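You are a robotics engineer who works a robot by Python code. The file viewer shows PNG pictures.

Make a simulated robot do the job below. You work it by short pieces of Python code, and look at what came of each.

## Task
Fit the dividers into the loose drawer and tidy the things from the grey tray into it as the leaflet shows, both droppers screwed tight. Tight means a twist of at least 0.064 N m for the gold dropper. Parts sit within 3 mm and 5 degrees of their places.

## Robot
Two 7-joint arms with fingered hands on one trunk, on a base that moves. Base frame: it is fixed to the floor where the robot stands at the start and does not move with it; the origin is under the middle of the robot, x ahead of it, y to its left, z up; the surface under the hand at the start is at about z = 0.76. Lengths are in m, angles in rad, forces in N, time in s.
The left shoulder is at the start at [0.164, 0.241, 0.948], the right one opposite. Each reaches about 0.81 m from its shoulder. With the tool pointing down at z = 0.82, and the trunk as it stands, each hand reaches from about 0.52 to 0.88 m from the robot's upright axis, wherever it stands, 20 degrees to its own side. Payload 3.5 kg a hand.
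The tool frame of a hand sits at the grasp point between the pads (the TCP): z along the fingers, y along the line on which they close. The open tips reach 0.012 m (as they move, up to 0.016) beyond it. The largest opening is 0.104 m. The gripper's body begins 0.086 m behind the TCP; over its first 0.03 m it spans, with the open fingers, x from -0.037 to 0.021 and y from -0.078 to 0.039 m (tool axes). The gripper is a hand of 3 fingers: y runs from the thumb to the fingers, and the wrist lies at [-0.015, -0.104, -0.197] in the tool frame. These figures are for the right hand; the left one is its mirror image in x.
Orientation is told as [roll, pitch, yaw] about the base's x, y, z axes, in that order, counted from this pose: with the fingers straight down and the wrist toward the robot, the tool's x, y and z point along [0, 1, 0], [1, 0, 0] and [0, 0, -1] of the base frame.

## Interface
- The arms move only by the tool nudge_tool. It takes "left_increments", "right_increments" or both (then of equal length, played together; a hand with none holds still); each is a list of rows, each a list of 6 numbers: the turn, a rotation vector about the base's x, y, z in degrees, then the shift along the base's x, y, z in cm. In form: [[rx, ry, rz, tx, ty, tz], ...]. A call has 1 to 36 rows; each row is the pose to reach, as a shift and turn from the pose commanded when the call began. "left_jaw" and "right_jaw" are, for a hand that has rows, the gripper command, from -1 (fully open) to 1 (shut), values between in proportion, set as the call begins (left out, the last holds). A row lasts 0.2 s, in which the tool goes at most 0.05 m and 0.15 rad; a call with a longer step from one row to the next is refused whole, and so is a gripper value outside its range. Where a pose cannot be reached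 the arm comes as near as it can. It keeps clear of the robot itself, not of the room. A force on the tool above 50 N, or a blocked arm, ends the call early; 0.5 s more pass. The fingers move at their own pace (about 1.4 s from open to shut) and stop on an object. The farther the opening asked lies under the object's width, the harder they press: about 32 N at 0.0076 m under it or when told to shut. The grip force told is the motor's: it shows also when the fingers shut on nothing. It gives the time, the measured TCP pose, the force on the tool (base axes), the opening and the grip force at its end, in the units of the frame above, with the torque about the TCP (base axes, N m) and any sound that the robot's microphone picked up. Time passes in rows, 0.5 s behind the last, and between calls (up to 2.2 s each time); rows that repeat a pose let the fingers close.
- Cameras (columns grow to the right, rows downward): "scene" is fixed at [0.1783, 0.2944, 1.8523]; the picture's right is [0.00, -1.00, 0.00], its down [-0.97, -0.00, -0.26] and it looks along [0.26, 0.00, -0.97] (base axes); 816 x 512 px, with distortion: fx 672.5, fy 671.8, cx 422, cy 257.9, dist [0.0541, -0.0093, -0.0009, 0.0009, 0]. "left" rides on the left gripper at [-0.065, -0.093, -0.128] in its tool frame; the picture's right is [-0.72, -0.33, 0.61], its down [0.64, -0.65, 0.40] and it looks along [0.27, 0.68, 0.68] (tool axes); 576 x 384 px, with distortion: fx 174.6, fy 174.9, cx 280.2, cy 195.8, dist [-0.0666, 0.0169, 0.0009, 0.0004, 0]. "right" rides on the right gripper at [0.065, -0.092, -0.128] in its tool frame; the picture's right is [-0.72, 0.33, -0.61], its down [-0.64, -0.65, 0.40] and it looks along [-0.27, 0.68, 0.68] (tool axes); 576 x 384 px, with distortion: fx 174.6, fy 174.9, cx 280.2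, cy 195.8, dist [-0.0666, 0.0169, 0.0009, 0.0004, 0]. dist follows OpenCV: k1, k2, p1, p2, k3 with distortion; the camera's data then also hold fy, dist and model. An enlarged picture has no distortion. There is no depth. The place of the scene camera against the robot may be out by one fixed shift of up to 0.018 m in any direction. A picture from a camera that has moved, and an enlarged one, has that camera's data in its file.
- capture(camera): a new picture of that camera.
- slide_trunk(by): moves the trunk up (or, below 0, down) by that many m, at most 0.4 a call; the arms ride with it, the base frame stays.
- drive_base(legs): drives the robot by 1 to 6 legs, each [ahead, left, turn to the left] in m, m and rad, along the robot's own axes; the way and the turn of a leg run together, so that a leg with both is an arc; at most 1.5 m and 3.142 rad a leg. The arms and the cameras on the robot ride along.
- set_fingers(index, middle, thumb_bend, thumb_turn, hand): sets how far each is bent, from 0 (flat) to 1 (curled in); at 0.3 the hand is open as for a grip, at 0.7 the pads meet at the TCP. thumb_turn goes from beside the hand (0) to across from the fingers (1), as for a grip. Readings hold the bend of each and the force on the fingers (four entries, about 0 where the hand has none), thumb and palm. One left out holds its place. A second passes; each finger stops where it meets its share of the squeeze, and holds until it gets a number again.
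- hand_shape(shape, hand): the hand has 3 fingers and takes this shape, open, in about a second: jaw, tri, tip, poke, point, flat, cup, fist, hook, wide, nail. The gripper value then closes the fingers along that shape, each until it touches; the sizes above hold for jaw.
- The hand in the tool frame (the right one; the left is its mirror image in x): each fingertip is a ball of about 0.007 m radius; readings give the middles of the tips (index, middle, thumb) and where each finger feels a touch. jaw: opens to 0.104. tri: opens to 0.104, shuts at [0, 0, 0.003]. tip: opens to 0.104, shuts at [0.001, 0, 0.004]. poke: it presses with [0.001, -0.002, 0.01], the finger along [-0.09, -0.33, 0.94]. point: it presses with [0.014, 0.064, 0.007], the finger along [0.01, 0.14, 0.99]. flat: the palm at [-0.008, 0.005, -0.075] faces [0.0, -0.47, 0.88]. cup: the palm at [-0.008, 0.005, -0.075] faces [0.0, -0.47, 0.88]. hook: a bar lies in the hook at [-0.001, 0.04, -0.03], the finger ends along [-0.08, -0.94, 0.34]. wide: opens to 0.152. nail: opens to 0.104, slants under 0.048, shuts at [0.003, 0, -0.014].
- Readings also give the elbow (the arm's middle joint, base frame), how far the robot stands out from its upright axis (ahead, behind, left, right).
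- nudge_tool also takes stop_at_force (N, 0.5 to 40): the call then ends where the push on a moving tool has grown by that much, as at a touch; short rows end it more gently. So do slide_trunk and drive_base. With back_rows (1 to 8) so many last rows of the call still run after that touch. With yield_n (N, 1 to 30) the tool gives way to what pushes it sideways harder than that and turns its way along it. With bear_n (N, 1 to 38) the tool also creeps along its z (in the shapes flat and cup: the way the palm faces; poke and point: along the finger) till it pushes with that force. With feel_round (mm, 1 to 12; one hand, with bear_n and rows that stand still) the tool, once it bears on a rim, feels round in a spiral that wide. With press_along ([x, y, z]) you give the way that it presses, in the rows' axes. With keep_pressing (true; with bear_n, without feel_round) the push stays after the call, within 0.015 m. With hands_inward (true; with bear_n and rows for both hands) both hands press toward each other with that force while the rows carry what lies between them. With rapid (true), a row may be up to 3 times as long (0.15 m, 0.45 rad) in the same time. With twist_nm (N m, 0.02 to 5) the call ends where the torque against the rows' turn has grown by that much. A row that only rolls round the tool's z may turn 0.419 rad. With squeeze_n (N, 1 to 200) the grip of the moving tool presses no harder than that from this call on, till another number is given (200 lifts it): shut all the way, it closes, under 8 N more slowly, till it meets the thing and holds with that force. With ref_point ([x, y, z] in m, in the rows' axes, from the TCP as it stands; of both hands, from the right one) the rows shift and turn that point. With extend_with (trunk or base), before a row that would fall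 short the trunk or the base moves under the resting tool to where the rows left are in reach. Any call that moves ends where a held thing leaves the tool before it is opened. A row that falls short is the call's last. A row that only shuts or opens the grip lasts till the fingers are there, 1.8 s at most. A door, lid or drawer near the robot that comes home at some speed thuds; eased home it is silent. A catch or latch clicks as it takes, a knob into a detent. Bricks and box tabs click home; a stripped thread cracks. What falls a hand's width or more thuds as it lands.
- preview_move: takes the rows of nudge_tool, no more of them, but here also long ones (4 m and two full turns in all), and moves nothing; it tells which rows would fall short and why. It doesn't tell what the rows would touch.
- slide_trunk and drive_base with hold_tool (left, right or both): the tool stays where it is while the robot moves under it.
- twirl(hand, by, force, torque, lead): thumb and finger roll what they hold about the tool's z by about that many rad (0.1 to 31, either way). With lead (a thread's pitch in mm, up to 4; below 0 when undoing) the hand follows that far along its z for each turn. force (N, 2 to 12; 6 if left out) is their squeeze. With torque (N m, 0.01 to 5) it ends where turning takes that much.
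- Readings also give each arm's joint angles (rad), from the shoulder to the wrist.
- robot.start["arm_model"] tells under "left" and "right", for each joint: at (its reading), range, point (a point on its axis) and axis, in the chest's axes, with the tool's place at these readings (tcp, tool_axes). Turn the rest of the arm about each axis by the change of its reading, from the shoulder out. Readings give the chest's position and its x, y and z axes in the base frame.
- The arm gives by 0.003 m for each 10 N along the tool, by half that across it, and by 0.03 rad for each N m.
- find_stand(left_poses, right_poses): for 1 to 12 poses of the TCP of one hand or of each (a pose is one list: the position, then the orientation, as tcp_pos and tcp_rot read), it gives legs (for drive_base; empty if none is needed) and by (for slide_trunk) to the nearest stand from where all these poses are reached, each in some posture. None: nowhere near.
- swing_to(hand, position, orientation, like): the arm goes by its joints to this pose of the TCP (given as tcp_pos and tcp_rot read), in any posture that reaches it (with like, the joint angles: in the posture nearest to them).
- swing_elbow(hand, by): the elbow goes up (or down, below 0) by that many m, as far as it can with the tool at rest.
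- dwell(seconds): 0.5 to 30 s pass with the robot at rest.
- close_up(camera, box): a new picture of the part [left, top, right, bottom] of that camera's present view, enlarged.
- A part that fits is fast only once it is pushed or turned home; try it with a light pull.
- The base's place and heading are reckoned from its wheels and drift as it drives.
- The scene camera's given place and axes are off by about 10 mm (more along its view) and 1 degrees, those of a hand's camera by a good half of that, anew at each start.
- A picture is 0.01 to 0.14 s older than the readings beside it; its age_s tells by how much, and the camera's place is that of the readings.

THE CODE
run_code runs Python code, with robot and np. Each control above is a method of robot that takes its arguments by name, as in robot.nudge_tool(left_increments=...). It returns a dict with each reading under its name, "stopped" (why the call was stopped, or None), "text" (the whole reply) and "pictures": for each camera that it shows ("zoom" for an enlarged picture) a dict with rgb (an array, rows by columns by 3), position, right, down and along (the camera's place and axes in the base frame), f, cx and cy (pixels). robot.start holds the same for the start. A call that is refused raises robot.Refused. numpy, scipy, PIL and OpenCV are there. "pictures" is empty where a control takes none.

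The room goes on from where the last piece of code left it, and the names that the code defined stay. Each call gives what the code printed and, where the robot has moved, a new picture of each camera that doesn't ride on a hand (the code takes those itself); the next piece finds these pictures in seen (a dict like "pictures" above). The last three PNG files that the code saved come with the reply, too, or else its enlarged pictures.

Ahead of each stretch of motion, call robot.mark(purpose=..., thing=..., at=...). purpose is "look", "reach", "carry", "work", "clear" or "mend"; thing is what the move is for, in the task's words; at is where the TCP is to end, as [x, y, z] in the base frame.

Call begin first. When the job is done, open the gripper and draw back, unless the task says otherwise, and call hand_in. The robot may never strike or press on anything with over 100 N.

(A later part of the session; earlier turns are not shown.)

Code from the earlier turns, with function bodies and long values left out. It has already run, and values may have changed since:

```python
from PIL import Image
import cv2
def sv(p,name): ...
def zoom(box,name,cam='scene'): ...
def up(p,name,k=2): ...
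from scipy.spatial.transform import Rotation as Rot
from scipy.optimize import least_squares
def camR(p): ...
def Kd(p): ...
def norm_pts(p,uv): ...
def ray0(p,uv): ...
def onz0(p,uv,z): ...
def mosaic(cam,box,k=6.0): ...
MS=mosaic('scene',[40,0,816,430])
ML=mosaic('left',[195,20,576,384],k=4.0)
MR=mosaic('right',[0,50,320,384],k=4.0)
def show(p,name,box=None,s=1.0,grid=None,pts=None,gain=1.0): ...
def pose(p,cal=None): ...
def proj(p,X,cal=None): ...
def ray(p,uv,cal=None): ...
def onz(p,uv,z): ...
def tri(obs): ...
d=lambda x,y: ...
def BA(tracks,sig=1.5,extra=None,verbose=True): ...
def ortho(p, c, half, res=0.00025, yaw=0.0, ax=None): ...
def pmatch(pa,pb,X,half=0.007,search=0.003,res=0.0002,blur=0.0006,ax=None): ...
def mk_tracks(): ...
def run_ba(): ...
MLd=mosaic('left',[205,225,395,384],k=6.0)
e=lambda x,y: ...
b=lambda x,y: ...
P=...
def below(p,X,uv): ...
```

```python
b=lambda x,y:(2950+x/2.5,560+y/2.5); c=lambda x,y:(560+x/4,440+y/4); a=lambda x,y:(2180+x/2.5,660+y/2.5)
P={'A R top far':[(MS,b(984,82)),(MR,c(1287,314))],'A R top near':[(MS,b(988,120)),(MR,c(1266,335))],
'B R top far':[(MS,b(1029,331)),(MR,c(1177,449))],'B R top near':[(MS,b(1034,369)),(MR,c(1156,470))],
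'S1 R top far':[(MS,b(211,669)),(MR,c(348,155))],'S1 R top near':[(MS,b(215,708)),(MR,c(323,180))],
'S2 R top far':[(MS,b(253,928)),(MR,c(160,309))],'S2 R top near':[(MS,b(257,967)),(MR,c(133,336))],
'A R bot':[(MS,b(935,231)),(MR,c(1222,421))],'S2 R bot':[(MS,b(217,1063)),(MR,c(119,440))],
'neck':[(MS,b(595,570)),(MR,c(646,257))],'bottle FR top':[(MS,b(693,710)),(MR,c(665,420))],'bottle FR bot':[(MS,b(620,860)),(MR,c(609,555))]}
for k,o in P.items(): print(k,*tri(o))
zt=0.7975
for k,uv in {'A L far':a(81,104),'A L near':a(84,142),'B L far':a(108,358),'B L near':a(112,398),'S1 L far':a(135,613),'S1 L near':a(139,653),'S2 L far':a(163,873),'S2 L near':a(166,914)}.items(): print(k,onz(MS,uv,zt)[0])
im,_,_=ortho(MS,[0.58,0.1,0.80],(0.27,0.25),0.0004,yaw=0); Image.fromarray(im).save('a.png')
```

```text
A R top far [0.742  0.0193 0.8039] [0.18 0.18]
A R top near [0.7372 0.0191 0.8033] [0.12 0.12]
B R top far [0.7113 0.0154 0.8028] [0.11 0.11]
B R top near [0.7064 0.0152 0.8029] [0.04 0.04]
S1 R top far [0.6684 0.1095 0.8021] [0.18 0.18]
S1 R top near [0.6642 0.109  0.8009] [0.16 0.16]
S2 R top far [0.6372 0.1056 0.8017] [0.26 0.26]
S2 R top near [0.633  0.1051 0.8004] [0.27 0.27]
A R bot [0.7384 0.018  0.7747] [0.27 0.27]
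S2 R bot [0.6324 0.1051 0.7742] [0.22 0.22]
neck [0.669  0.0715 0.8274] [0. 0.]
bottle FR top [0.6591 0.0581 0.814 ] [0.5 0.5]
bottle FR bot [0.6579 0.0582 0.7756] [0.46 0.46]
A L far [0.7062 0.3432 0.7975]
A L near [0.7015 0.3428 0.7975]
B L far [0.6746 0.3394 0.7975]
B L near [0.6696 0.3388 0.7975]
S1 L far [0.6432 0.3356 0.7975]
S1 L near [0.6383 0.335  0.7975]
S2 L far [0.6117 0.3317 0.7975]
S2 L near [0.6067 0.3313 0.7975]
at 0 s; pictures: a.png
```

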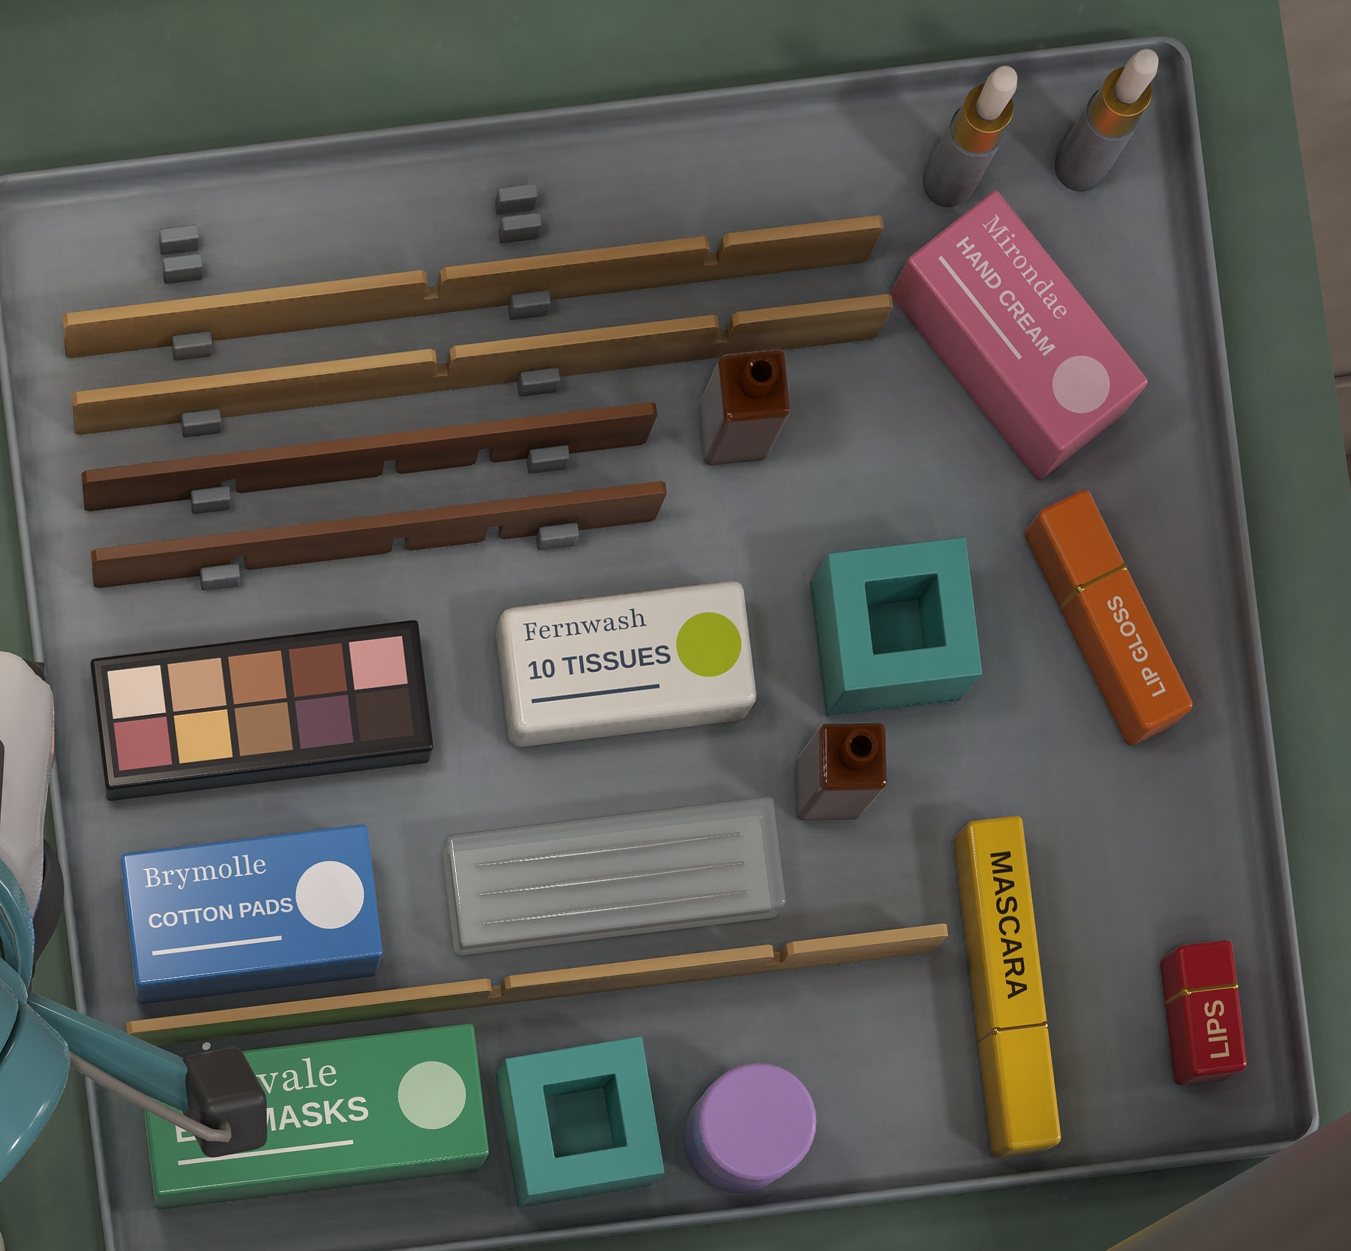

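```python
def Rz(a): return Rot.from_rotvec([0,0,a]).as_matrix()
def box_edges(x0,x1,y0,y1,z0,z1,shr=0.002):
    E=[];lo=[x0,y0,z0];hi=[x1,y1,z1]
    for ax in range(3):
        a,b=[i for i in range(3) if i!=ax]
        for sa in (0,1):
            for sb in (0,1):
                p0=np.zeros(3);p1=np.zeros(3);s=min(shr,(hi[ax]-lo[ax])*0.25);p0[ax]=lo[ax]+s;p1[ax]=hi[ax]-s
                p0[a]=p1[a]=(lo,hi)[sa][a];p0[b]=p1[b]=(lo,hi)[sb][b]
                n1=np.zeros(3);n1[a]=2*sa-1;n2=np.zeros(3);n2[b]=2*sb-1
                E.append((p0,p1,n1,n2))
    return E
def xf(E,R,t): return [(R@a+t,R@b+t,None if n1 is None else R@n1,None if n2 is None else R@n2) for a,b,n1,n2 in E]
def vis(e,o):
    a,b,n1,n2=e
    if n1 is None: return True
    v=o-(a+b)/2; v=v/np.linalg.norm(v)
    return (n1@v>0.03) or (n2@v>0.03)
def blurred(p):
    if '_b' not in p: p['_b']=cv2.GaussianBlur(np.asarray(p['rgb']).astype(np.float32),(0,0),1.0)
    return p['_b']
def fit_edges(model,x0,pics,searches=(8,5,3),step=0.003,prior=None,thr=2.0,mask=None,ret=False):
    x=np.array(x0,float); x00=x.copy()
    for sr in searches:
        E=model(x); obs=[]
        for p in pics:
            o=pose(p)[1]; im=blurred(p); H,W=im.shape[:2]; idx=[];tt=[];Q=[];N=[]
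            for k,e in enumerate(E):
                if not vis(e,o): continue
                a,b=e[:2]; n=max(2,int(np.linalg.norm(b-a)/step)); t=(np.arange(n)+0.5)/n
                Pw=a+t[:,None]*(b-a)
                if (((Pw-o)@pose(p)[0][2])<0.01).any(): continue
                uv=proj(p,Pw); dd=proj(p,Pw+(b-a)*1e-3)-uv; dd/=np.linalg.norm(dd,axis=1)[:,None]; nn=np.c_[-dd[:,1],dd[:,0]]
                s=np.arange(-sr-1,sr+1.01,0.5)
                prof=0
                for off in (-2,0,2):
                    G=(uv+off*dd)[:,None,:]+s[None,:,None]*nn[:,None,:]
                    prof=prof+cv2.remap(im,G[...,0].astype(np.float32),G[...,1].astype(np.float32),cv2.INTER_LINEAR)/3
                g=np.linalg.norm(prof[:,2:]-prof[:,:-2],axis=2); ss=s[1:-1]
                gw=g*np.exp(-0.5*(ss/(sr*1.0))**2)
                j=gw.argmax(1)
                for i in range(n):
                    if not(3<uv[i,0]<W-4 and 3<uv[i,1]<H-4): continue
                    if mask is not None and not mask(p,Pw[i],uv[i]): continue
                    jj=j[i]
                    while 0<jj<len(ss)-1 and g[i,jj+1]>g[i,jj]: jj+=1
                    while 0<jj<len(ss)-1 and g[i,jj-1]>g[i,jj]: jj-=1
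                    if jj in(0,len(ss)-1) or g[i,jj]<thr: continue
                    den=g[i,jj-1]-2*g[i,jj]+g[i,jj+1]; f=0 if den==0 else 0.5*(g[i,jj-1]-g[i,jj+1])/den
                    idx.append(k);tt.append(t[i]);Q.append(uv[i]+nn[i]*(ss[jj]+0.5*f));N.append(nn[i])
            if idx: obs.append((p,np.array(idx),np.array(tt),np.array(Q),np.array(N)))
        def f(x):
            E=model(x); A=np.array([e[0] for e in E]);B=np.array([e[1] for e in E]); r=[]
            for p,idx,tt,Q,N in obs: r.append(((proj(p,A[idx]+tt[:,None]*(B-A)[idx])-Q)*N).sum(1))
            r.append((x-x00)/(np.array(prior) if prior is not None else 0.01))
            return np.concatenate(r)
        s=least_squares(f,x,x_scale=0.001,loss='cauchy',f_scale=max(0.7,sr/4)); x=s.x
    r=s.fun[:-len(x)]
    info=(len(r),round(float(np.median(np.abs(r))),2))
    return (x,info,obs) if ret else (x,info)
def overlay(p,E,name=None,pad=30,s=None,gain=1.0,box=None,maxw=900,col=(255,0,0)):
    o=pose(p)[1]; Ev=[e for e in E if vis(e,o)]
    U=[proj(p,e[0]+np.linspace(0,1,6)[:,None]*(e[1]-e[0])) for e in Ev]; A=np.vstack(U)
    H,W=p['rgb'].shape[:2]
    if box is None: box=[max(0,A[:,0].min()-pad),max(0,A[:,1].min()-pad),min(W,A[:,0].max()+pad),min(H,A[:,1].max()+pad)]
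    box=[int(round(v)) for v in box]
    if s is None: s=min(4,maxw/max(box[2]-box[0],box[3]-box[1]))
    c=show(p,'/tmp/_t.png',box,s,gain=gain); c2=c.copy()
    for u in U:
        q=((u-box[:2]+0.5)*s-0.5)*16
        if np.abs(q).max()<1e6: cv2.polylines(c2,[q.round().astype(np.int32)],False,col,1,cv2.LINE_AA,4)
    c=cv2.addWeighted(c,0.3,c2,0.7,0)
    if name: Image.fromarray(c).save(name)
    return c
def sheet(ims,name,W=1500):
    rows=[];cur=[];w=0
    for im in ims:
        if cur and w+im.shape[1]>W: rows.append(cur);cur=[];w=0
        cur.append(im);w+=im.shape[1]+4
    rows.append(cur)
    Ht=sum(max(i.shape[0] for i in r)+4 for r in rows); Wt=max(sum(i.shape[1]+4 for i in r) for r in rows)
    out=np.zeros((Ht,Wt,3),np.uint8);y=0
    for r in rows:
        x=0
        for i in r: out[y:y+i.shape[0],x:x+i.shape[1]]=i;x+=i.shape[1]+4
        y+=max(i.shape[0] for i in r)+4
    Image.fromarray(out).save(name)
ZF=0.775
def boxm(q): # x,y,yaw,W(along x),L(along y),ztop
    return xf(box_edges(-q[3]/2,q[3]/2,-q[4]/2,q[4]/2,ZF,q[5]),Rz(q[2]),np.array([q[0],q[1],0]))
def from_corners(uvs,z,p=None):
    C=onz(p or MS,uvs,z) # BL,BR,FR,FL
    ah=(C[0]+C[1]-C[2]-C[3])/2; rt=(C[1]+C[2]-C[0]-C[3])/2
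    return np.array([*C.mean(0)[:2],np.arctan2(rt[0],-rt[1]),np.linalg.norm(ah),np.linalg.norm(rt),z])
init={'green':([(2291,1725),(2794,1678),(2819,1873),(2313,1920)],0.8078),
'blue':([(2272,1427),(2633,1391),(2657,1575),(2293,1611)],0.8066),
'pal':([(2234,1157),(2705,1111),(2729,1286),(2252,1334)],0.793),
'tissue':([(2828,1098),(3173,1065),(3198,1229),(2850,1264)],0.7971),
'clear':([(2753,1409),(3229,1363),(3253,1517),(2772,1565)],0.792),
'pink':([(3507,563),(3737,811),(3618,886),(3388,648)],0.8036),
'masc':([(3594,1395),(3688,1868),(3602,1878),(3516,1402)],0.7957),
'gloss':([(3757,1285),(3592,977),(3663,950),(3836,1248)],0.7962),
'lips':([(3876,1772),(3838,1583),(3920,1575),(3960,1762)],0.795),
'teal1':([(3294,1032),(3489,1013),(3522,1198),(3325,1217)],0.8029),
'teal2':([(2841,1731),(3045,1703),(3085,1903),(2880,1935)],0.8029),
'bot1':([(3127,768),(3218,760),(3231,845),(3139,853)],0.815),
'bot2':([(3294,1262),(3387,1261),(3394,1352),(3299,1353)],0.815)}
OBJ={};ims=[]
for k,(uvs,z) in init.items():
    q0=from_corners(uvs,z)
    ps=[MS]+[p for p in (ML,MR) if ((proj(p,[q0[0],q0[1],z])[0]>20)&(proj(p,[q0[0],q0[1],z])[0]<np.array(p['rgb'].shape[1::-1])-20)).all()]
    q,info=fit_edges(boxm,q0,ps,searches=(5,3),prior=[.003,.003,.05,.003,.003,.002]); OBJ[k]=q
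    print(k,len(ps),q[:2],round(np.degrees(q[2]),1),(q[3:5]*1000).round(1),'h',round((q[5]-ZF)*1000,1),info)
    ims.append(overlay(MS,boxm(q),s=0.85,pad=15))
sheet(ims,'a.png')
```

```text
green 2 [0.3851 0.2452] 6.8 [ 52.5 133.9] h 32.7 (339, 0.27)
blue 2 [0.4657 0.2691] 7.0 [51.4 96.9] h 33.4 (267, 0.29)
pal 2 [0.5516 0.2652] 6.9 [ 52.5 133. ] h 16.4 (332, 0.41)
tissue 3 [0.5696 0.1175] 6.9 [49.2 97. ] h 20.6 (443, 0.38)
clear 3 [0.4844 0.1216] 6.9 [ 44.6 132.1] h 15.2 (458, 0.33)
pink 3 [ 0.7006 -0.0403] -51.5 [44.7 98.2] h 28.3 (460, 0.32)
masc 2 [ 0.4388 -0.0377] -83.0 [ 22.6 133.2] h 18.2 (239, 0.2)
gloss 3 [ 0.5886 -0.0784] 116.1 [22.5 98.3] h 19.1 (369, 0.45)
lips 2 [ 0.4287 -0.117 ] 97.0 [22.3 52.4] h 19.1 (149, 0.35)
teal1 3 [0.5828 0.0093] 6.8 [54.9 55.3] h 29.7 (336, 0.3)
teal2 2 [0.3831 0.1368] 9.4 [55.1 55.1] h 29.0 (223, 0.26)
bot1 3 [0.6699 0.0717] 4.8 [23.9 25.5] h 39.5 (211, 0.6)
bot2 3 [0.523  0.0326] 5.3 [25.2 24.8] h 39.5 (191, 0.91)
at 0 s; pictures: _t.png, a.png
```

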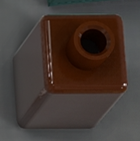

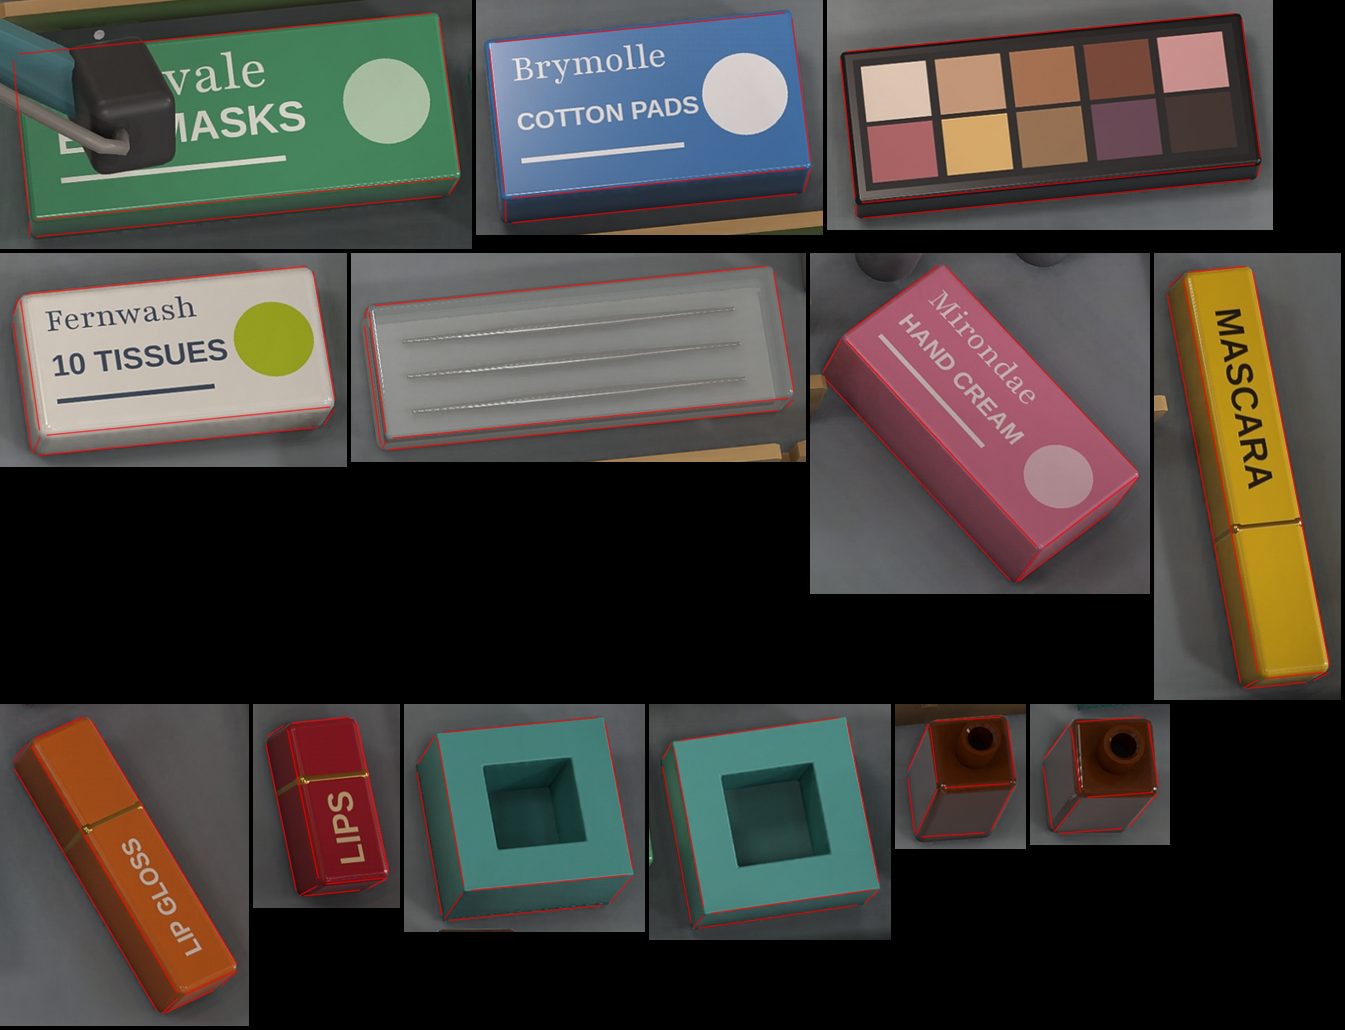

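```python
_show=show
def show(p,name,*a,**k):
    if name is None or name.startswith('/tmp'):
        sv_=Image.Image.save
        Image.Image.save=lambda *a,**k:None
        try: return _show(p,'x',*a,**k)
        finally: Image.Image.save=sv_
    return _show(p,name,*a,**k)
def seg(a,b,n1=None,n2=None): return (np.array(a,float),np.array(b,float),None if n1 is None else np.array(n1,float),None if n2 is None else np.array(n2,float))
# drawer frame: origin at the inner back-left corner (walls), u ahead, v left
DN=['x','y','yaw','D','W','t','zw','zl','ld','zf','s1','s2','s3','c1','c2','sw','zp','tp']
DR=np.array([0.5082,0.7618,np.radians(10.5),0.233,0.332,0.008,0.8195,0.804,0.004,0.7755,0.0686,0.1076,0.1739,0.150,0.266,0.0055,0.829,0.012])
def drawer_local(q,full=True):
    x,y,yaw,D,W,t,zw,zl,ld,zf,s1,s2,s3,c1,c2,sw,zp,tp=q; E=[];m=0.004
    E+=[seg([t,t-m,zw],[t,-W-t+m,zw]),seg([0,-m,zw],[0,-W+m,zw]),seg([t-m,t,zw],[-D+m+.01,t,zw]),seg([-m,0,zw],[-D+m+.01,0,zw]),
        seg([t-m,-W-t,zw],[-D+m+.01,-W-t,zw]),seg([-m,-W,zw],[-D+m+.01,-W,zw]),
        seg([-D,0.01,zp],[-D,-W-.01,zp]),seg([-D-tp,0.01,zp],[-D-tp,-W-.01,zp])]
    if full:
        us=[0.004,s1-sw/2,s1+sw/2,s2-sw/2,s2+sw/2,s3-sw/2,s3+sw/2,D-0.012]
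        for i in range(0,8,2):
            E+=[seg([-us[i]-m,-ld,zl],[-us[i+1]+m,-ld,zl],[0,-1,0],[0,-1,0]),seg([-us[i]-m,0,zl],[-us[i+1]+m,0,zl],[0,-1,0],[0,-1,0]),seg([-us[i]-m,-ld,zf],[-us[i+1]+m,-ld,zf],[0,-1,0],[0,-1,0])]
        for u in us[1:-1]: E.append(seg([-u,-ld,zf+.002],[-u,-ld,zl-.004],[0,-1,0],[0,-1,0]))
        vs=[0.004,c1-sw/2,c1+sw/2,c2-sw/2,c2+sw/2,W-0.004]
        for i in range(0,6,2):
            E+=[seg([-ld,-vs[i]-m,zl],[-ld,-vs[i+1]+m,zl],[-1,0,0],[-1,0,0]),seg([0,-vs[i]-m,zl],[0,-vs[i+1]+m,zl],[-1,0,0],[-1,0,0]),seg([-ld,-vs[i]-m,zf],[-ld,-vs[i+1]+m,zf],[-1,0,0],[-1,0,0])]
        for v in vs[1:-1]: E.append(seg([-ld,-v,zf+.002],[-ld,-v,zl-.004],[-1,0,0],[-1,0,0]))
    return E
def drawer(q,full=True): return xf(drawer_local(q,full),Rz(q[2]),np.array([q[0],q[1],0]))
def to_dr(X): return (np.array(X)-[DR[0],DR[1],0])@Rz(DR[2])
for nm,uv,z in [('BRo',(1894,1092),0.8195),('BRi',(1866,1123),0.8195),('c1a',(1237,1292),.7755),('c1b',(1258,1289),.7755),('c2a',(1637,1232),.7755),('c2b',(1658,1229),.7755),('fpb',(2055,1945),.829),('fpf',(2069,1992),.829),('fpbl',(603,2178),.829),('fpfl',(605,2228),.829)]: print(nm,to_dr(onz(MS,uv,z)[0]))
```

```text
BRo [ 0.0065 -0.3418  0.8195]
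BRi [-0.0012 -0.333   0.8195]
c1a [-0.0046 -0.1481  0.7755]
c1b [-0.0047 -0.154   0.7755]
c2a [-0.0057 -0.262   0.7755]
c2b [-0.0058 -0.2679  0.7755]
fpb [-0.2355 -0.3507  0.829 ]
fpf [-0.2481 -0.3524  0.829 ]
fpbl [-0.2339  0.0223  0.829 ]
fpfl [-0.2466  0.0225  0.829 ]
at 0 s; pictures: none, as the robot has not moved
```

```python
DR[2]=np.radians(10.25);DR[3]=0.234;DR[4]=0.333;DR[13]=0.151;DR[14]=0.265;DR[17]=0.0125
poly=np.array([(1915,1200),(1890,1380),(1770,1480),(1640,1680),(1150,1950),(1000,2300),(2100,2300),(2100,1950),(2300,1700),(2200,1100)],np.int32)
polyL=(np.array([(0,0),(350,0),(640,260),(800,400),(790,540),(500,490),(0,200)])/1.1).astype(np.int32)
def msk(p,X,uv):
    if p is MS: return cv2.pointPolygonTest(poly,(float(uv[0]),float(uv[1])),False)<0
    if p is MLd: return cv2.pointPolygonTest(polyL,(float(uv[0]),float(uv[1])),False)<0
    return True
DR,info=fit_edges(drawer,DR,[MS,MLd],searches=(5,3,2),prior=[.003,.003,.02]+[.002]*15,mask=msk,thr=1.5)
print(info,{n:round(v*1000,1) for n,v in zip(DN,DR)},np.degrees(DR[2]))
overlay(MS,drawer(DR),'a.png',s=1.0);overlay(MLd,drawer(DR),'b.png',s=1.0,gain=1.3)
def divm(q): # x,y,yaw,T,L,ztop,zbot
    return xf(box_edges(-q[3]/2,q[3]/2,-q[4]/2,q[4]/2,q[6],q[5]),Rz(q[2]),np.array([q[0],q[1],0]))
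DV={};ims=[]
for k,(ul,ur) in {'A':((2208,709),(3347,602)),'B':((2218,811),(3366,702)),'S1':((2228,914),(3039,837)),'S2':((2239,1018),(3056,941)),'C':((2275,1675),(3494,1554))}.items():
    a_,b_=onz(MS,[ul,ur],0.8025); rt=b_-a_
    q0=[*((a_+b_)/2)[:2],np.arctan2(rt[0],-rt[1]),0.0045,np.linalg.norm(rt),0.8025,0.7745]
    q,info=fit_edges(divm,q0,[MS,ML,MR] if k=='C' else [MS,MR],searches=(4,2),prior=[.003,.003,.05,.001,.002,.002,.002]); DV[k]=q
    print(k,q[:2],round(np.degrees(q[2]),2),(q[3:]*1000).round(1),info); ims.append(overlay(MS,divm(q),s=1.1,pad=12))
sheet(ims,'c.png')
```

```text
(1660, 0.29) {'x': np.float64(508.0), 'y': np.float64(761.4), 'yaw': np.float64(178.5), 'D': np.float64(233.6), 'W': np.float64(332.9), 't': np.float64(8.6), 'zw': np.float64(820.7), 'zl': np.float64(805.0), 'ld': np.float64(3.9), 'zf': np.float64(777.7), 's1': np.float64(68.2), 's2': np.float64(106.9), 's3': np.float64(173.4), 'c1': np.float64(150.4), 'c2': np.float64(264.6), 'sw': np.float64(5.8), 'zp': np.float64(830.7), 'tp': np.float64(13.2)} 10.225448863800569
A [0.7199 0.1815] 6.86 [  4.9 329.6 804.3 777.2] (671, 0.18)
B [0.6885 0.1776] 6.87 [  4.9 329.7 804.4 777.2] (661, 0.19)
S1 [0.6511 0.2229] 6.85 [  4.9 230.7 804.7 777.7] (460, 0.16)
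S2 [0.6195 0.2191] 6.83 [  4.9 230.6 805.5 778.4] (445, 0.14)
C [0.4386 0.1554] 6.84 [  4.9 330.3 800.9 773.6] (759, 0.13)
at 0 s; pictures: a.png, b.png, c.png
```

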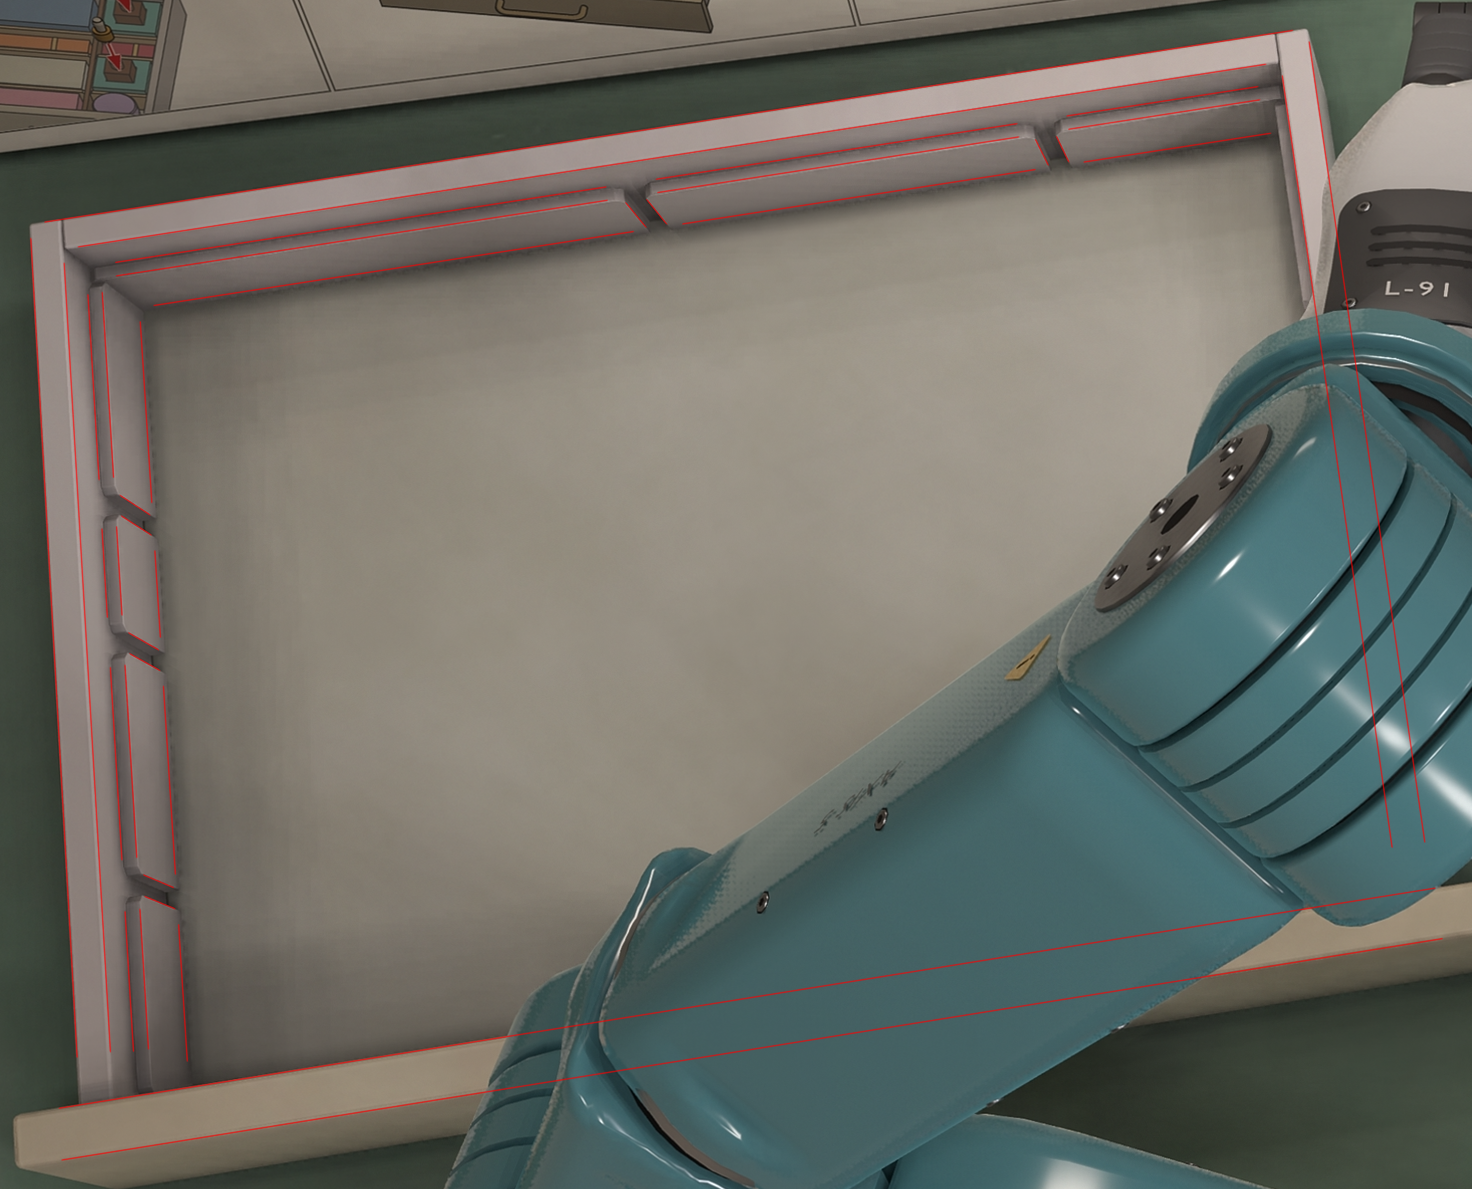

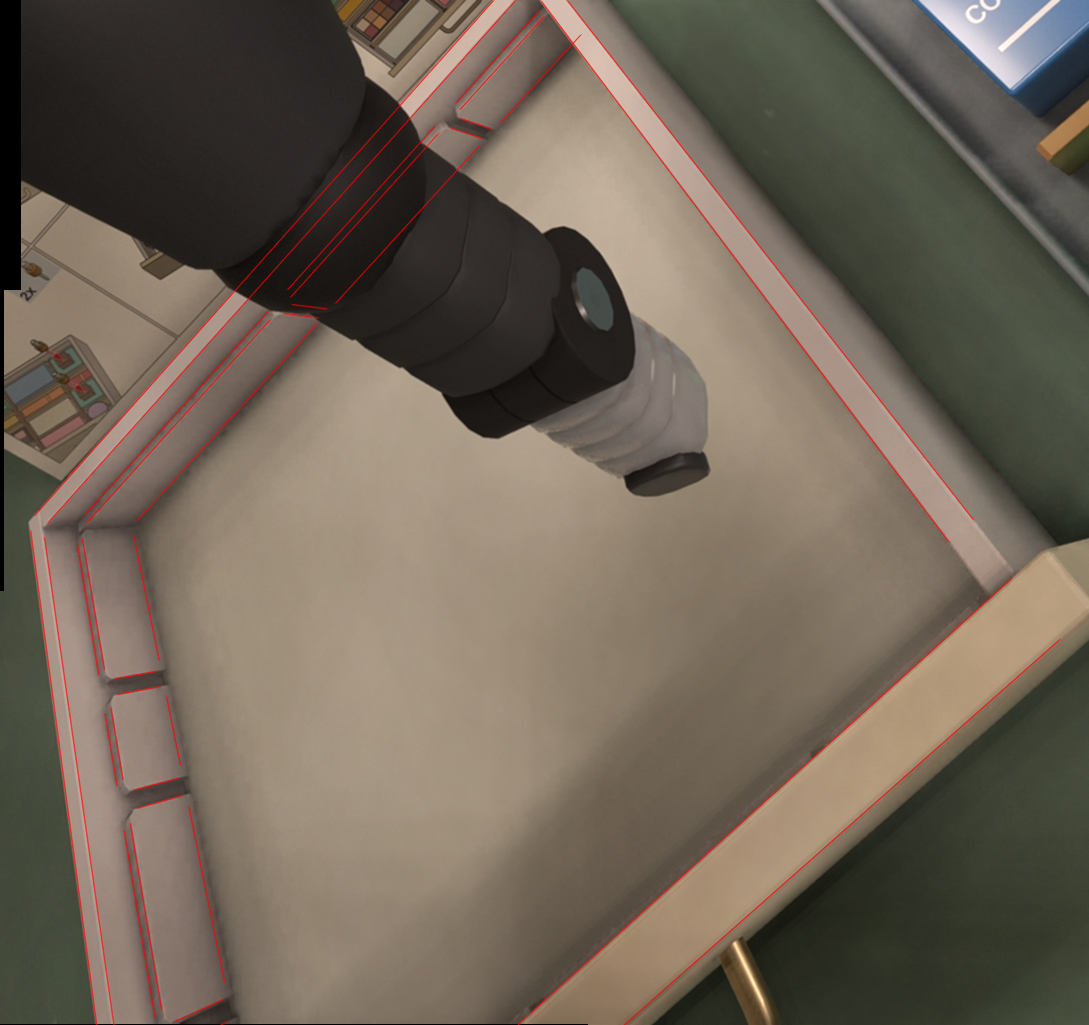

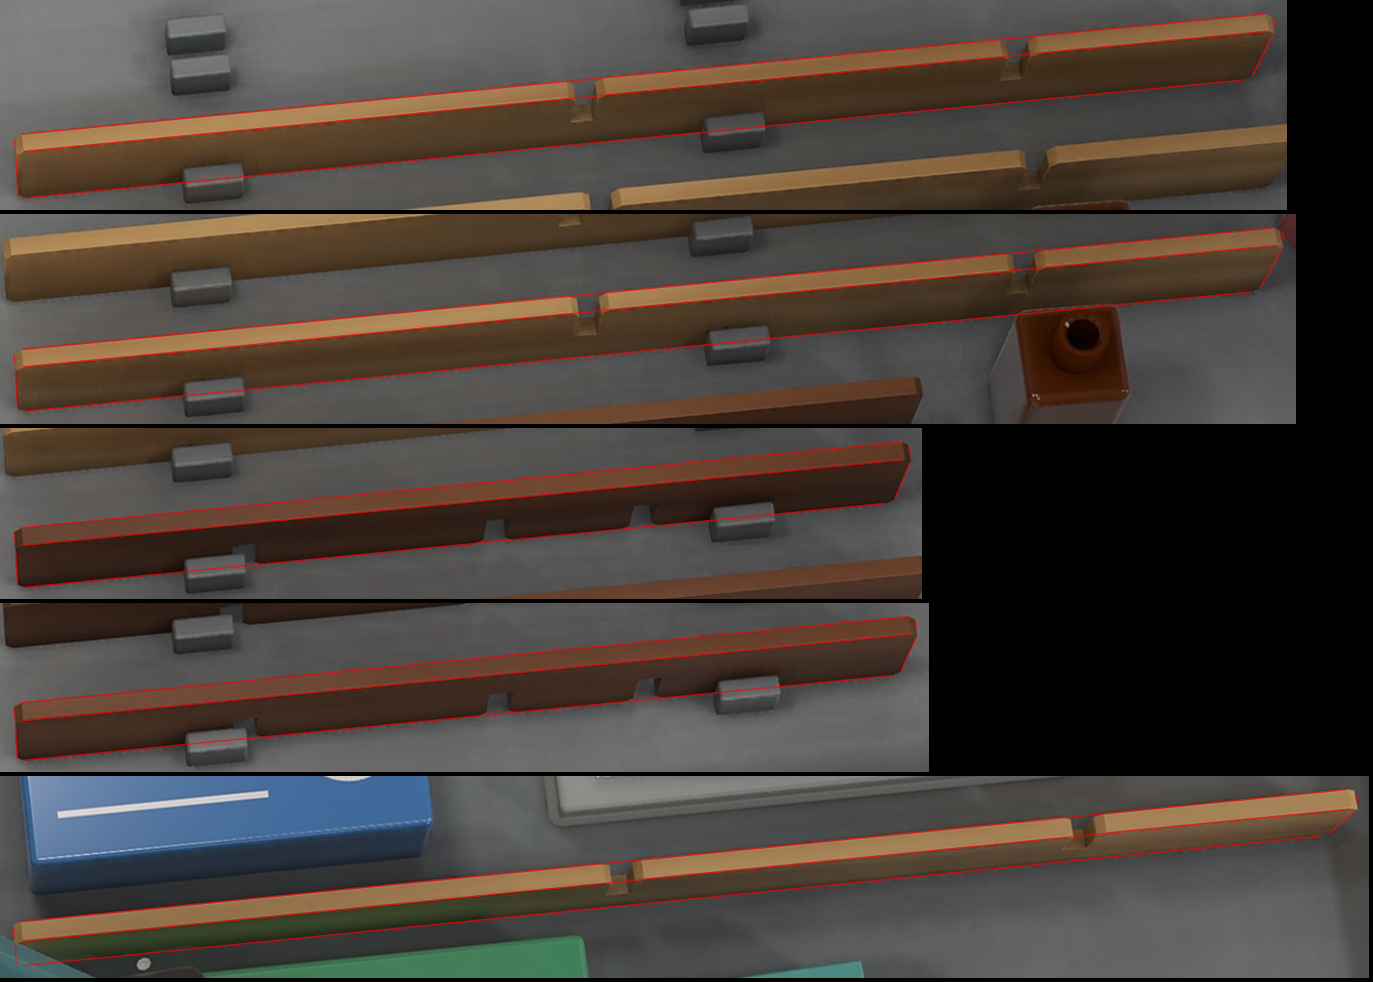

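```python
B0=np.array([[0,1,0],[1,0,0],[0,0,-1.]]).T   # columns: tool x,y,z in base
def Rtool(rpy): return Rot.from_euler('xyz',rpy).as_matrix()@B0
def dr_pt(u,v,z=0): return np.array([DR[0],DR[1],0])+Rz(DR[2])@np.array([-u,-v,z])
def cells():
    x,y,yaw,D,W,t,zw,zl,ld,zf,s1,s2,s3,c1,c2,sw,zp,tp=DR; h=0.00245
    rows=[(ld+s1-h)/2,(s1+s2)/2,(s2+s3)/2,(s3+h+D-ld)/2]; cols=[(ld+c1-h)/2,(c1+c2)/2,(c2+h+W-ld)/2]
    return rows,cols
rows_,cols_=cells()
CELL={'green':(0,0),'masc':(1,0),'pal':(2,0),'clear':(3,0),'blue':(0,1),'gloss':(1,1),'tissue':(2,1),'pink':(3,1),'teal1':(0,2),'lips':(1,2),'teal2':(2,2),'jar':(3,2)}
dy=np.degrees(DR[2])
key={}
for k in 'ABC': key['pick'+k]=(DV[k][:2],6.9)
for k in ('S1','S2'): key['pick'+k]=(DV[k][:2],6.9)
for i in range(3): key['long%d'%i]=(dr_pt(DR[10+i],DR[4]/2)[:2],dy)
for i in range(2): key['short%d'%i]=(dr_pt(DR[3]/2,DR[13+i])[:2],dy+90)
for k,q in OBJ.items(): key['pick '+k]=(q[:2],np.degrees(q[2]))
key['pick jar']=(np.array([0.385,0.07]),0);key['drop1']=(np.array([0.77,-0.012]),-20);key['drop2']=(np.array([0.777,-0.066]),-20)
for k,(i,j) in CELL.items(): key['put '+k]=(dr_pt(rows_[i],cols_[j])[:2],dy)
ST=robot.start
p0=np.array(ST['left_tcp_pos'])
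for k,(xy,yw) in key.items():
    r=robot.preview_move(left_increments=[[0,0,float(yw),*((np.r_[xy,0.88]-p0)*100).tolist()],[0,0,float(yw),*((np.r_[xy,0.80]-p0)*100).tolist()]])
    print(k,xy.round(3),round(yw),'|',r['text'][:300].replace('\n',' '))
```

```text
der); short by 0.061 m and 0.017 rad; the last pose is in reach with the trunk moved by 0.1 m; with extend_with the robot looks for a place from which the rows are in reach) left fingertips at the last pose, as now ben
pickS1 [0.651 0.223] 7 | every row is in reach left fingertips at the last pose, as now bent (base frame): [[0.709, 0.223, 0.797], [0.707, 0.24, 0.796], [0.592, 0.214, 0.798]]
pickS2 [0.619 0.219] 7 | every row is in reach left fingertips at the last pose, as now bent (base frame): [[0.677, 0.219, 0.797], [0.676, 0.236, 0.796], [0.56, 0.211, 0.798]]
long0 [0.47  0.585] 10 | every row is in reach left fingertips at the last pose, as now bent (base frame): [[0.528, 0.589, 0.797], [0.526, 0.605, 0.796], [0.411, 0.574, 0.798]]
long1 [0.432 0.579] 10 | every row is in reach left fingertips at the last pose, as now bent (base frame): [[0.49, 0.582, 0.797], [0.488, 0.599, 0.796], [0.373, 0.567, 0.798]]
long2 [0.367 0.567] 10 | every row is in reach left fingertips at the last pose, as now bent (base frame): [[0.424, 0.57, 0.797], [0.422, 0.587, 0.796], [0.308, 0.555, 0.798]]
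short0 [0.42  0.593] 100 | left hand would fall short: row 1, 2 (row 1: joint 1, 6 at its end (1 is at the shoulder); short by 0.208 m and 1.361 rad; another posture of the arm reaches the last pose; with extend_with the robot looks for a place from which the rows are in reach) left fingertips at the last pose, as now bent (b
short1 [0.44 0.48] 100 | left hand would fall short: row 1, 2 (row 1: joint 1, 6 at its end (1 is at the shoulder); short by 0.133 m and 1.292 rad; another posture of the arm reaches the last pose; with extend_with the robot looks for a place from which the rows are in reach) left fingertips at the last pose, as now bent (b
pick green [0.385 0.245] 7 | left hand would fall short: row 1, 2 (row 1: joint 4 at its end (1 is at the shoulder); short by 0.078 m and 0.052 rad; the last pose is in reach with the trunk moved by 0.2 m; with extend_with the robot looks for a place from which the rows are in reach) left fingertips at the last pose, as now ben
pick blue [0.466 0.269] 7 | left hand would fall short: row 2 (row 2: joint 4 at its end (1 is at the shoulder); short by 0.077 m and 0.0 rad; the last pose is in reach with the trunk moved by 0.1 m; with extend_with the robot looks for a place from which the rows are in reach) left fingertips at the last pose, as now bent (ba
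pick pal [0.552 0.265] 7 | every row is in reach left fingertips at the last pose, as now bent (base frame): [[0.609, 0.265, 0.797], [0.608, 0.282, 0.796], [0.492, 0.257, 0.798]]
pick tissue [0.57  0.117] 7 | every row is in reach left fingertips at the last pose, as now bent (base frame): [[0.627, 0.117, 0.797], [0.626, 0.134, 0.796], [0.51, 0.109, 0.798]]
pick clear [0.484 0.122] 7 | every row is in reach left fingertips at the last pose, as now bent (base frame): [[0.542, 0.121, 0.797], [0.541, 0.138, 0.796], [0.425, 0.113, 0.798]]
pick pink [ 0.701 -0.04 ] -51 | every row is in reach left fingertips at the last pose, as now bent (base frame): [[0.731, -0.091, 0.797], [0.745, -0.081, 0.796], [0.663, 0.004, 0.798]]
pick masc [ 0.439 -0.038] -83 | every row is in reach left fingertips at the last pose, as now bent (base frame): [[0.439, -0.097, 0.797], [0.456, -0.096, 0.796], [0.431, 0.019, 0.798]]
pick gloss [ 0.589 -0.078] 116 | left hand would fall short: row 1, 2 (row 1: the arm would meet the other arm; short by 0.144 m and 0.593 rad; no clear posture reaches the last pose from here; it does with the base 0.071 m ahead and -0.071 to the left; it does with the tool turned by [-0.471, -0.227, 0.0] rad about the base axes; 
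pick lips [ 0.429 -0.117] 97 | left hand would fall short: row 1, 2 (row 1: joint 2, 6, 7 at its end (1 is at the shoulder); short by 0.043 m and 0.14 rad; no clear posture reaches the last pose from here; it does with the base -0.071 m ahead and -0.071 to the left; it does with the tool turned by [-0.262, -0.035, 0.0] rad about 
pick teal1 [0.583 0.009] 7 | every row is in reach left fingertips at the last pose, as now bent (base frame): [[0.64, 0.009, 0.797], [0.639, 0.026, 0.796], [0.523, 0.001, 0.798]]
pick teal2 [0.383 0.137] 9 | left hand would fall short: row 1, 2 (row 1: joint 4 at its end (1 is at the shoulder); short by 0.129 m and 0.087 rad; the last pose is in reach with the trunk moved by 0.2 m; with extend_with the robot looks for a place from which the rows are in reach) left fingertips at the last pose, as now ben
pick bot1 [0.67  0.072] 5 | every row is in reach left fingertips at the last pose, as now bent (base frame): [[0.727, 0.069, 0.797], [0.727, 0.086, 0.796], [0.61, 0.065, 0.798]]
pick bot2 [0.523 0.033] 5 | every row is in reach left fingertips at the last pose, as now bent (base frame): [[0.58, 0.031, 0.797], [0.58, 0.048, 0.796], [0.463, 0.026, 0.798]]
pick jar [0.385 0.07 ] 0 | left hand would fall short: row 1, 2 (row 1: joint 4 at its end (1 is at the shoulder); short by 0.149 m and 0.0 rad; the last pose is in reach with the trunk moved by 0.15 m; with extend_with the robot looks for a place from which the rows are in reach) left fingertips at the last pose, as now bent
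drop1 [ 0.77  -0.012] -20 | every row is in reach left fingertips at the last pose, as now bent (base frame): [[0.822, -0.039, 0.797], [0.828, -0.023, 0.796], [0.714, 0.007, 0.798]]
drop2 [ 0.777 -0.066] -20 | left hand would fall short: row 1, 2 (row 1: the arm is stretched; short by 0.013 m and 0.0 rad; another posture of the arm reaches the last pose; with extend_with the robot looks for a place from which the rows are in reach) left fingertips at the last pose, as now bent (base frame): [[0.829, -0.09
put green [0.487 0.68 ] 10 | every row is in reach left fingertips at the last pose, as now bent (base frame): [[0.544, 0.684, 0.797], [0.542, 0.7, 0.796], [0.428, 0.669, 0.798]]
put masc [0.435 0.671] 10 | every row is in reach left fingertips at the last pose, as now bent (base frame): [[0.493, 0.674, 0.797], [0.491, 0.691, 0.796], [0.376, 0.659, 0.798]]
put pal [0.384 0.662] 10 | every row is in reach left fingertips at the last pose, as now bent (base frame): [[0.441, 0.665, 0.797], [0.439, 0.682, 0.796], [0.325, 0.65, 0.798]]
put clear [0.322 0.651] 10 | every row is in reach left fingertips at the last pose, as now bent (base frame): [[0.379, 0.654, 0.797], [0.377, 0.671, 0.796], [0.263, 0.639, 0.798]]
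put blue [0.511 0.551] 10 | every row is in reach left fingertips at the last pose, as now bent (base frame): [[0.568, 0.554, 0.797], [0.566, 0.571, 0.796], [0.452, 0.539, 0.798]]
put gloss [0.459 0.542] 10 | every row is in reach left fingertips at the last pose, as now bent (base frame): [[0.516, 0.545, 0.797], [0.514, 0.562, 0.796], [0.4, 0.53, 0.798]]
put tissue [0.407 0.532] 10 | every row is in reach left fingertips at the last pose, as now bent (base frame): [[0.464, 0.535, 0.797], [0.462, 0.552, 0.796], [0.348, 0.52, 0.798]]
put pink [0.345 0.521] 10 | every row is in reach left fingertips at the last pose, as now bent (base frame): [[0.402, 0.524, 0.797], [0.4, 0.541, 0.796], [0.286, 0.509, 0.798]]
put teal1 [0.527 0.462] 10 | every row is in reach left fingertips at the last pose, as now bent (base frame): [[0.584, 0.465, 0.797], [0.582, 0.482, 0.796], [0.468, 0.45, 0.798]]
put lips [0.475 0.453] 10 | every row is in reach left fingertips at the last pose, as now bent (base frame): [[0.532, 0.456, 0.797], [0.53, 0.473, 0.796], [0.416, 0.441, 0.798]]
put teal2 [0.423 0.443] 10 | every row is in reach left fingertips at the last pose, as now bent (base frame): [[0.48, 0.446, 0.797], [0.478, 0.463, 0.796], [0.364, 0.431, 0.798]]
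put jar [0.361 0.432] 10 | left hand would fall short: row 2 (row 2: joint 4 at its end (1 is at the shoulder); short by 0.058 m and 0.0 rad; the last pose is in reach with the trunk moved by 0.1 m; with extend_with the robot looks for a place from which the rows are in reach) left fingertips at the last pose, as now bent (ba
at 0 s; pictures: scene
```

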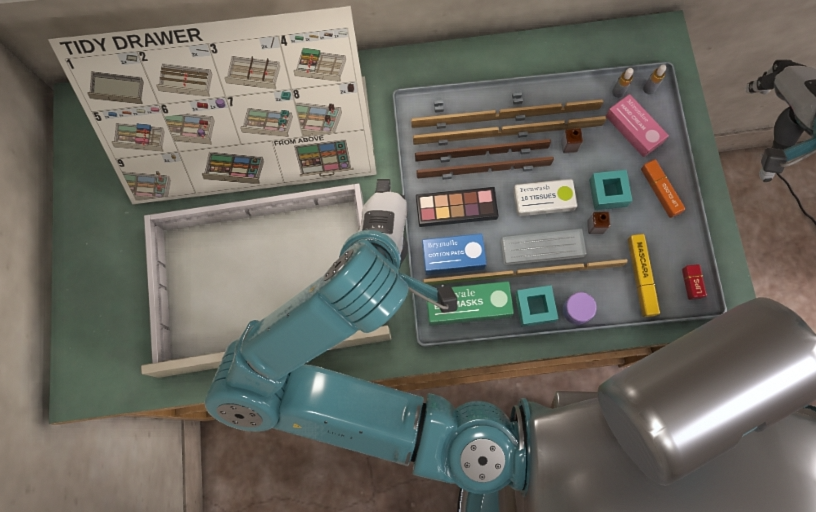

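```python
def ps(k,z=0.80): xy,yw=key[k]; return [float(xy[0]),float(xy[1]),z,0,0,float(np.radians(yw))]
for ks in [['pickA','pickC','long0','long2','short0','short1','pick green','pick teal2','pick jar','put clear','put green','put jar'],
           ['pickA','pickC','long0','long2','short0','short1','pick green'],
           ['pick gloss','put gloss','pick lips','put lips'],['pick lips','put lips'],['drop1','drop2','put teal1','put teal2'],['pick pink','put pink','pick teal2','pick jar','put jar','drop2']]:
    r=robot.find_stand(left_poses=[ps(k) for k in ks]); print(ks,'\n  ',r['text'][:300])
r=robot.find_stand(right_poses=[ps(k) for k in ['pick gloss','put gloss','pick lips','put lips']]); print(r['text'])
r=robot.find_stand(right_poses=[ps(k) for k in ['pickS1','short0','short1']]); print(r['text'])
AM=robot.start['arm_model']
def fk(q,hand='left',full=False):
    m=AM[hand]; R=np.eye(3); t=np.zeros(3); pts=[];axs=[]
    for i in range(7):
        p=R@np.array(m['point'][i])+t; a=R@np.array(m['axis'][i]); a/=np.linalg.norm(a); pts.append(p);axs.append(a)
        Ri=Rot.from_rotvec(a*(q[i]-m['at'][i])).as_matrix(); R=Ri@R; t=Ri@(t-p)+p
    P=R@np.array(m['tcp'])+t; T=R@np.array(m['tool_axes']).T
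    return (P,T,np.array(pts),np.array(axs)) if full else (P,T)
def chest(r): return np.array(r['chest position']),np.array(r['chest axes']).T
cp,cR=chest(ST); P,T=fk(ST['left_joint angles']); print(cR@P+cp, cR@T)
```

```text
['pickA', 'pickC', 'long0', 'long2', 'short0', 'short1', 'pick green', 'pick teal2', 'pick jar', 'put clear', 'put green', 'put jar'] 
   legs: [[-0.075, 0.15, 0.0], [0.0, 0.0, -0.524]]
by: 0.2
['pickA', 'pickC', 'long0', 'long2', 'short0', 'short1', 'pick green'] 
   legs: [[0.075, 0.0, 0.0], [0.0, 0.0, -0.262]]
by: 0.3
['pick gloss', 'put gloss', 'pick lips', 'put lips'] 
   legs: [[0.075, -0.15, 0.0]]
by: 0.0
['pick lips', 'put lips'] 
   legs: [[0.0, 0.0, -0.262]]
by: 0.0
['drop1', 'drop2', 'put teal1', 'put teal2'] 
   legs: [[0.075, -0.15, 0.0]]
by: 0.0
['pick pink', 'put pink', 'pick teal2', 'pick jar', 'put jar', 'drop2'] 
   legs: [[0.075, 0.0, 0.0], [0.0, 0.0, -1.047]]
by: 0.3
legs: [[0.0, 0.225, 0.0], [0.0, 0.0, 0.524]]
by: 0.0
legs: [[0.0, 0.375, 0.0]]
by: 0.0
[0.4177 0.3589 1.0129] [[-0.0015  1.     -0.0001]
 [ 1.      0.0014 -0.    ]
 [-0.     -0.0001 -1.    ]]
at 0 s; pictures: scene
```

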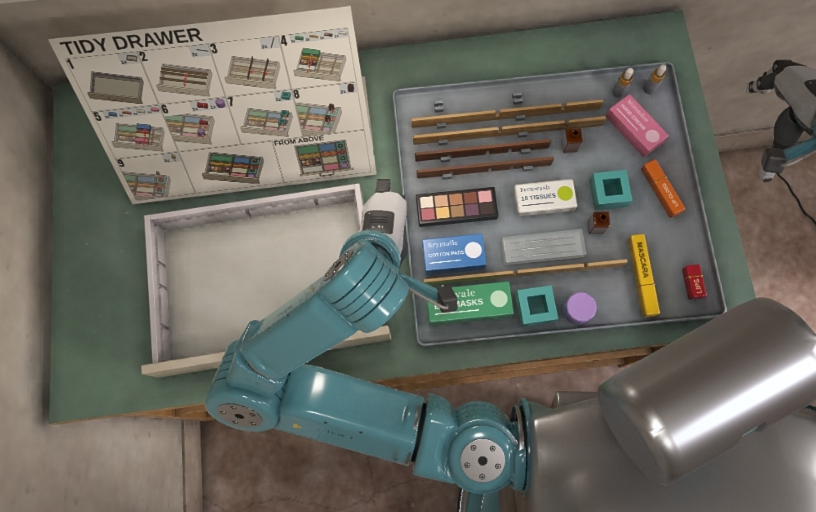

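```python
def tcp(r,h='left'): return np.array(r[h+'_tcp_pos'],float),Rtool(r[h+'_tcp_rot'])
def tips(r,h='left'):
    P,T=tcp(r,h); return np.array(r[h+'_fingertips'])@T.T+P
def circ(c,r,n,N=24,a0=0,a1=2*np.pi):
    n=np.array(n,float);n/=np.linalg.norm(n); u=np.cross(n,[0.3,0.5,0.8] if abs(n[2])<0.99 else [0,1,0]);u/=np.linalg.norm(u);v=np.cross(n,u)
    t=np.linspace(a0,a1,N+1);P=np.array(c)+r*(np.cos(t)[:,None]*u+np.sin(t)[:,None]*v)
    return [seg(P[i],P[i+1]) for i in range(N)]
def balls(p,C,r=0.007):
    o=pose(p)[1]; return sum([circ(c,r,c-o) for c in C],[])
ims=[]
for p,h in ((ML,'left'),(MR,'right'),(MS,'right')):
    T_=tips(ST,h)
    ims+=[overlay(p,balls(p,T_[:2]),pad=60,maxw=480,gain=1.4),overlay(p,balls(p,T_[2:]),pad=60,maxw=480,gain=1.4)]
sheet(ims,'a.png')
show(MS,'b.png',[3380,360,3780,600],s=3.5,grid=50)
show(ML,'c.png',[740,30,960,280],s=4,grid=50,gain=1.3)
```

```text
at 0 s; pictures: a.png, b.png, c.png
```

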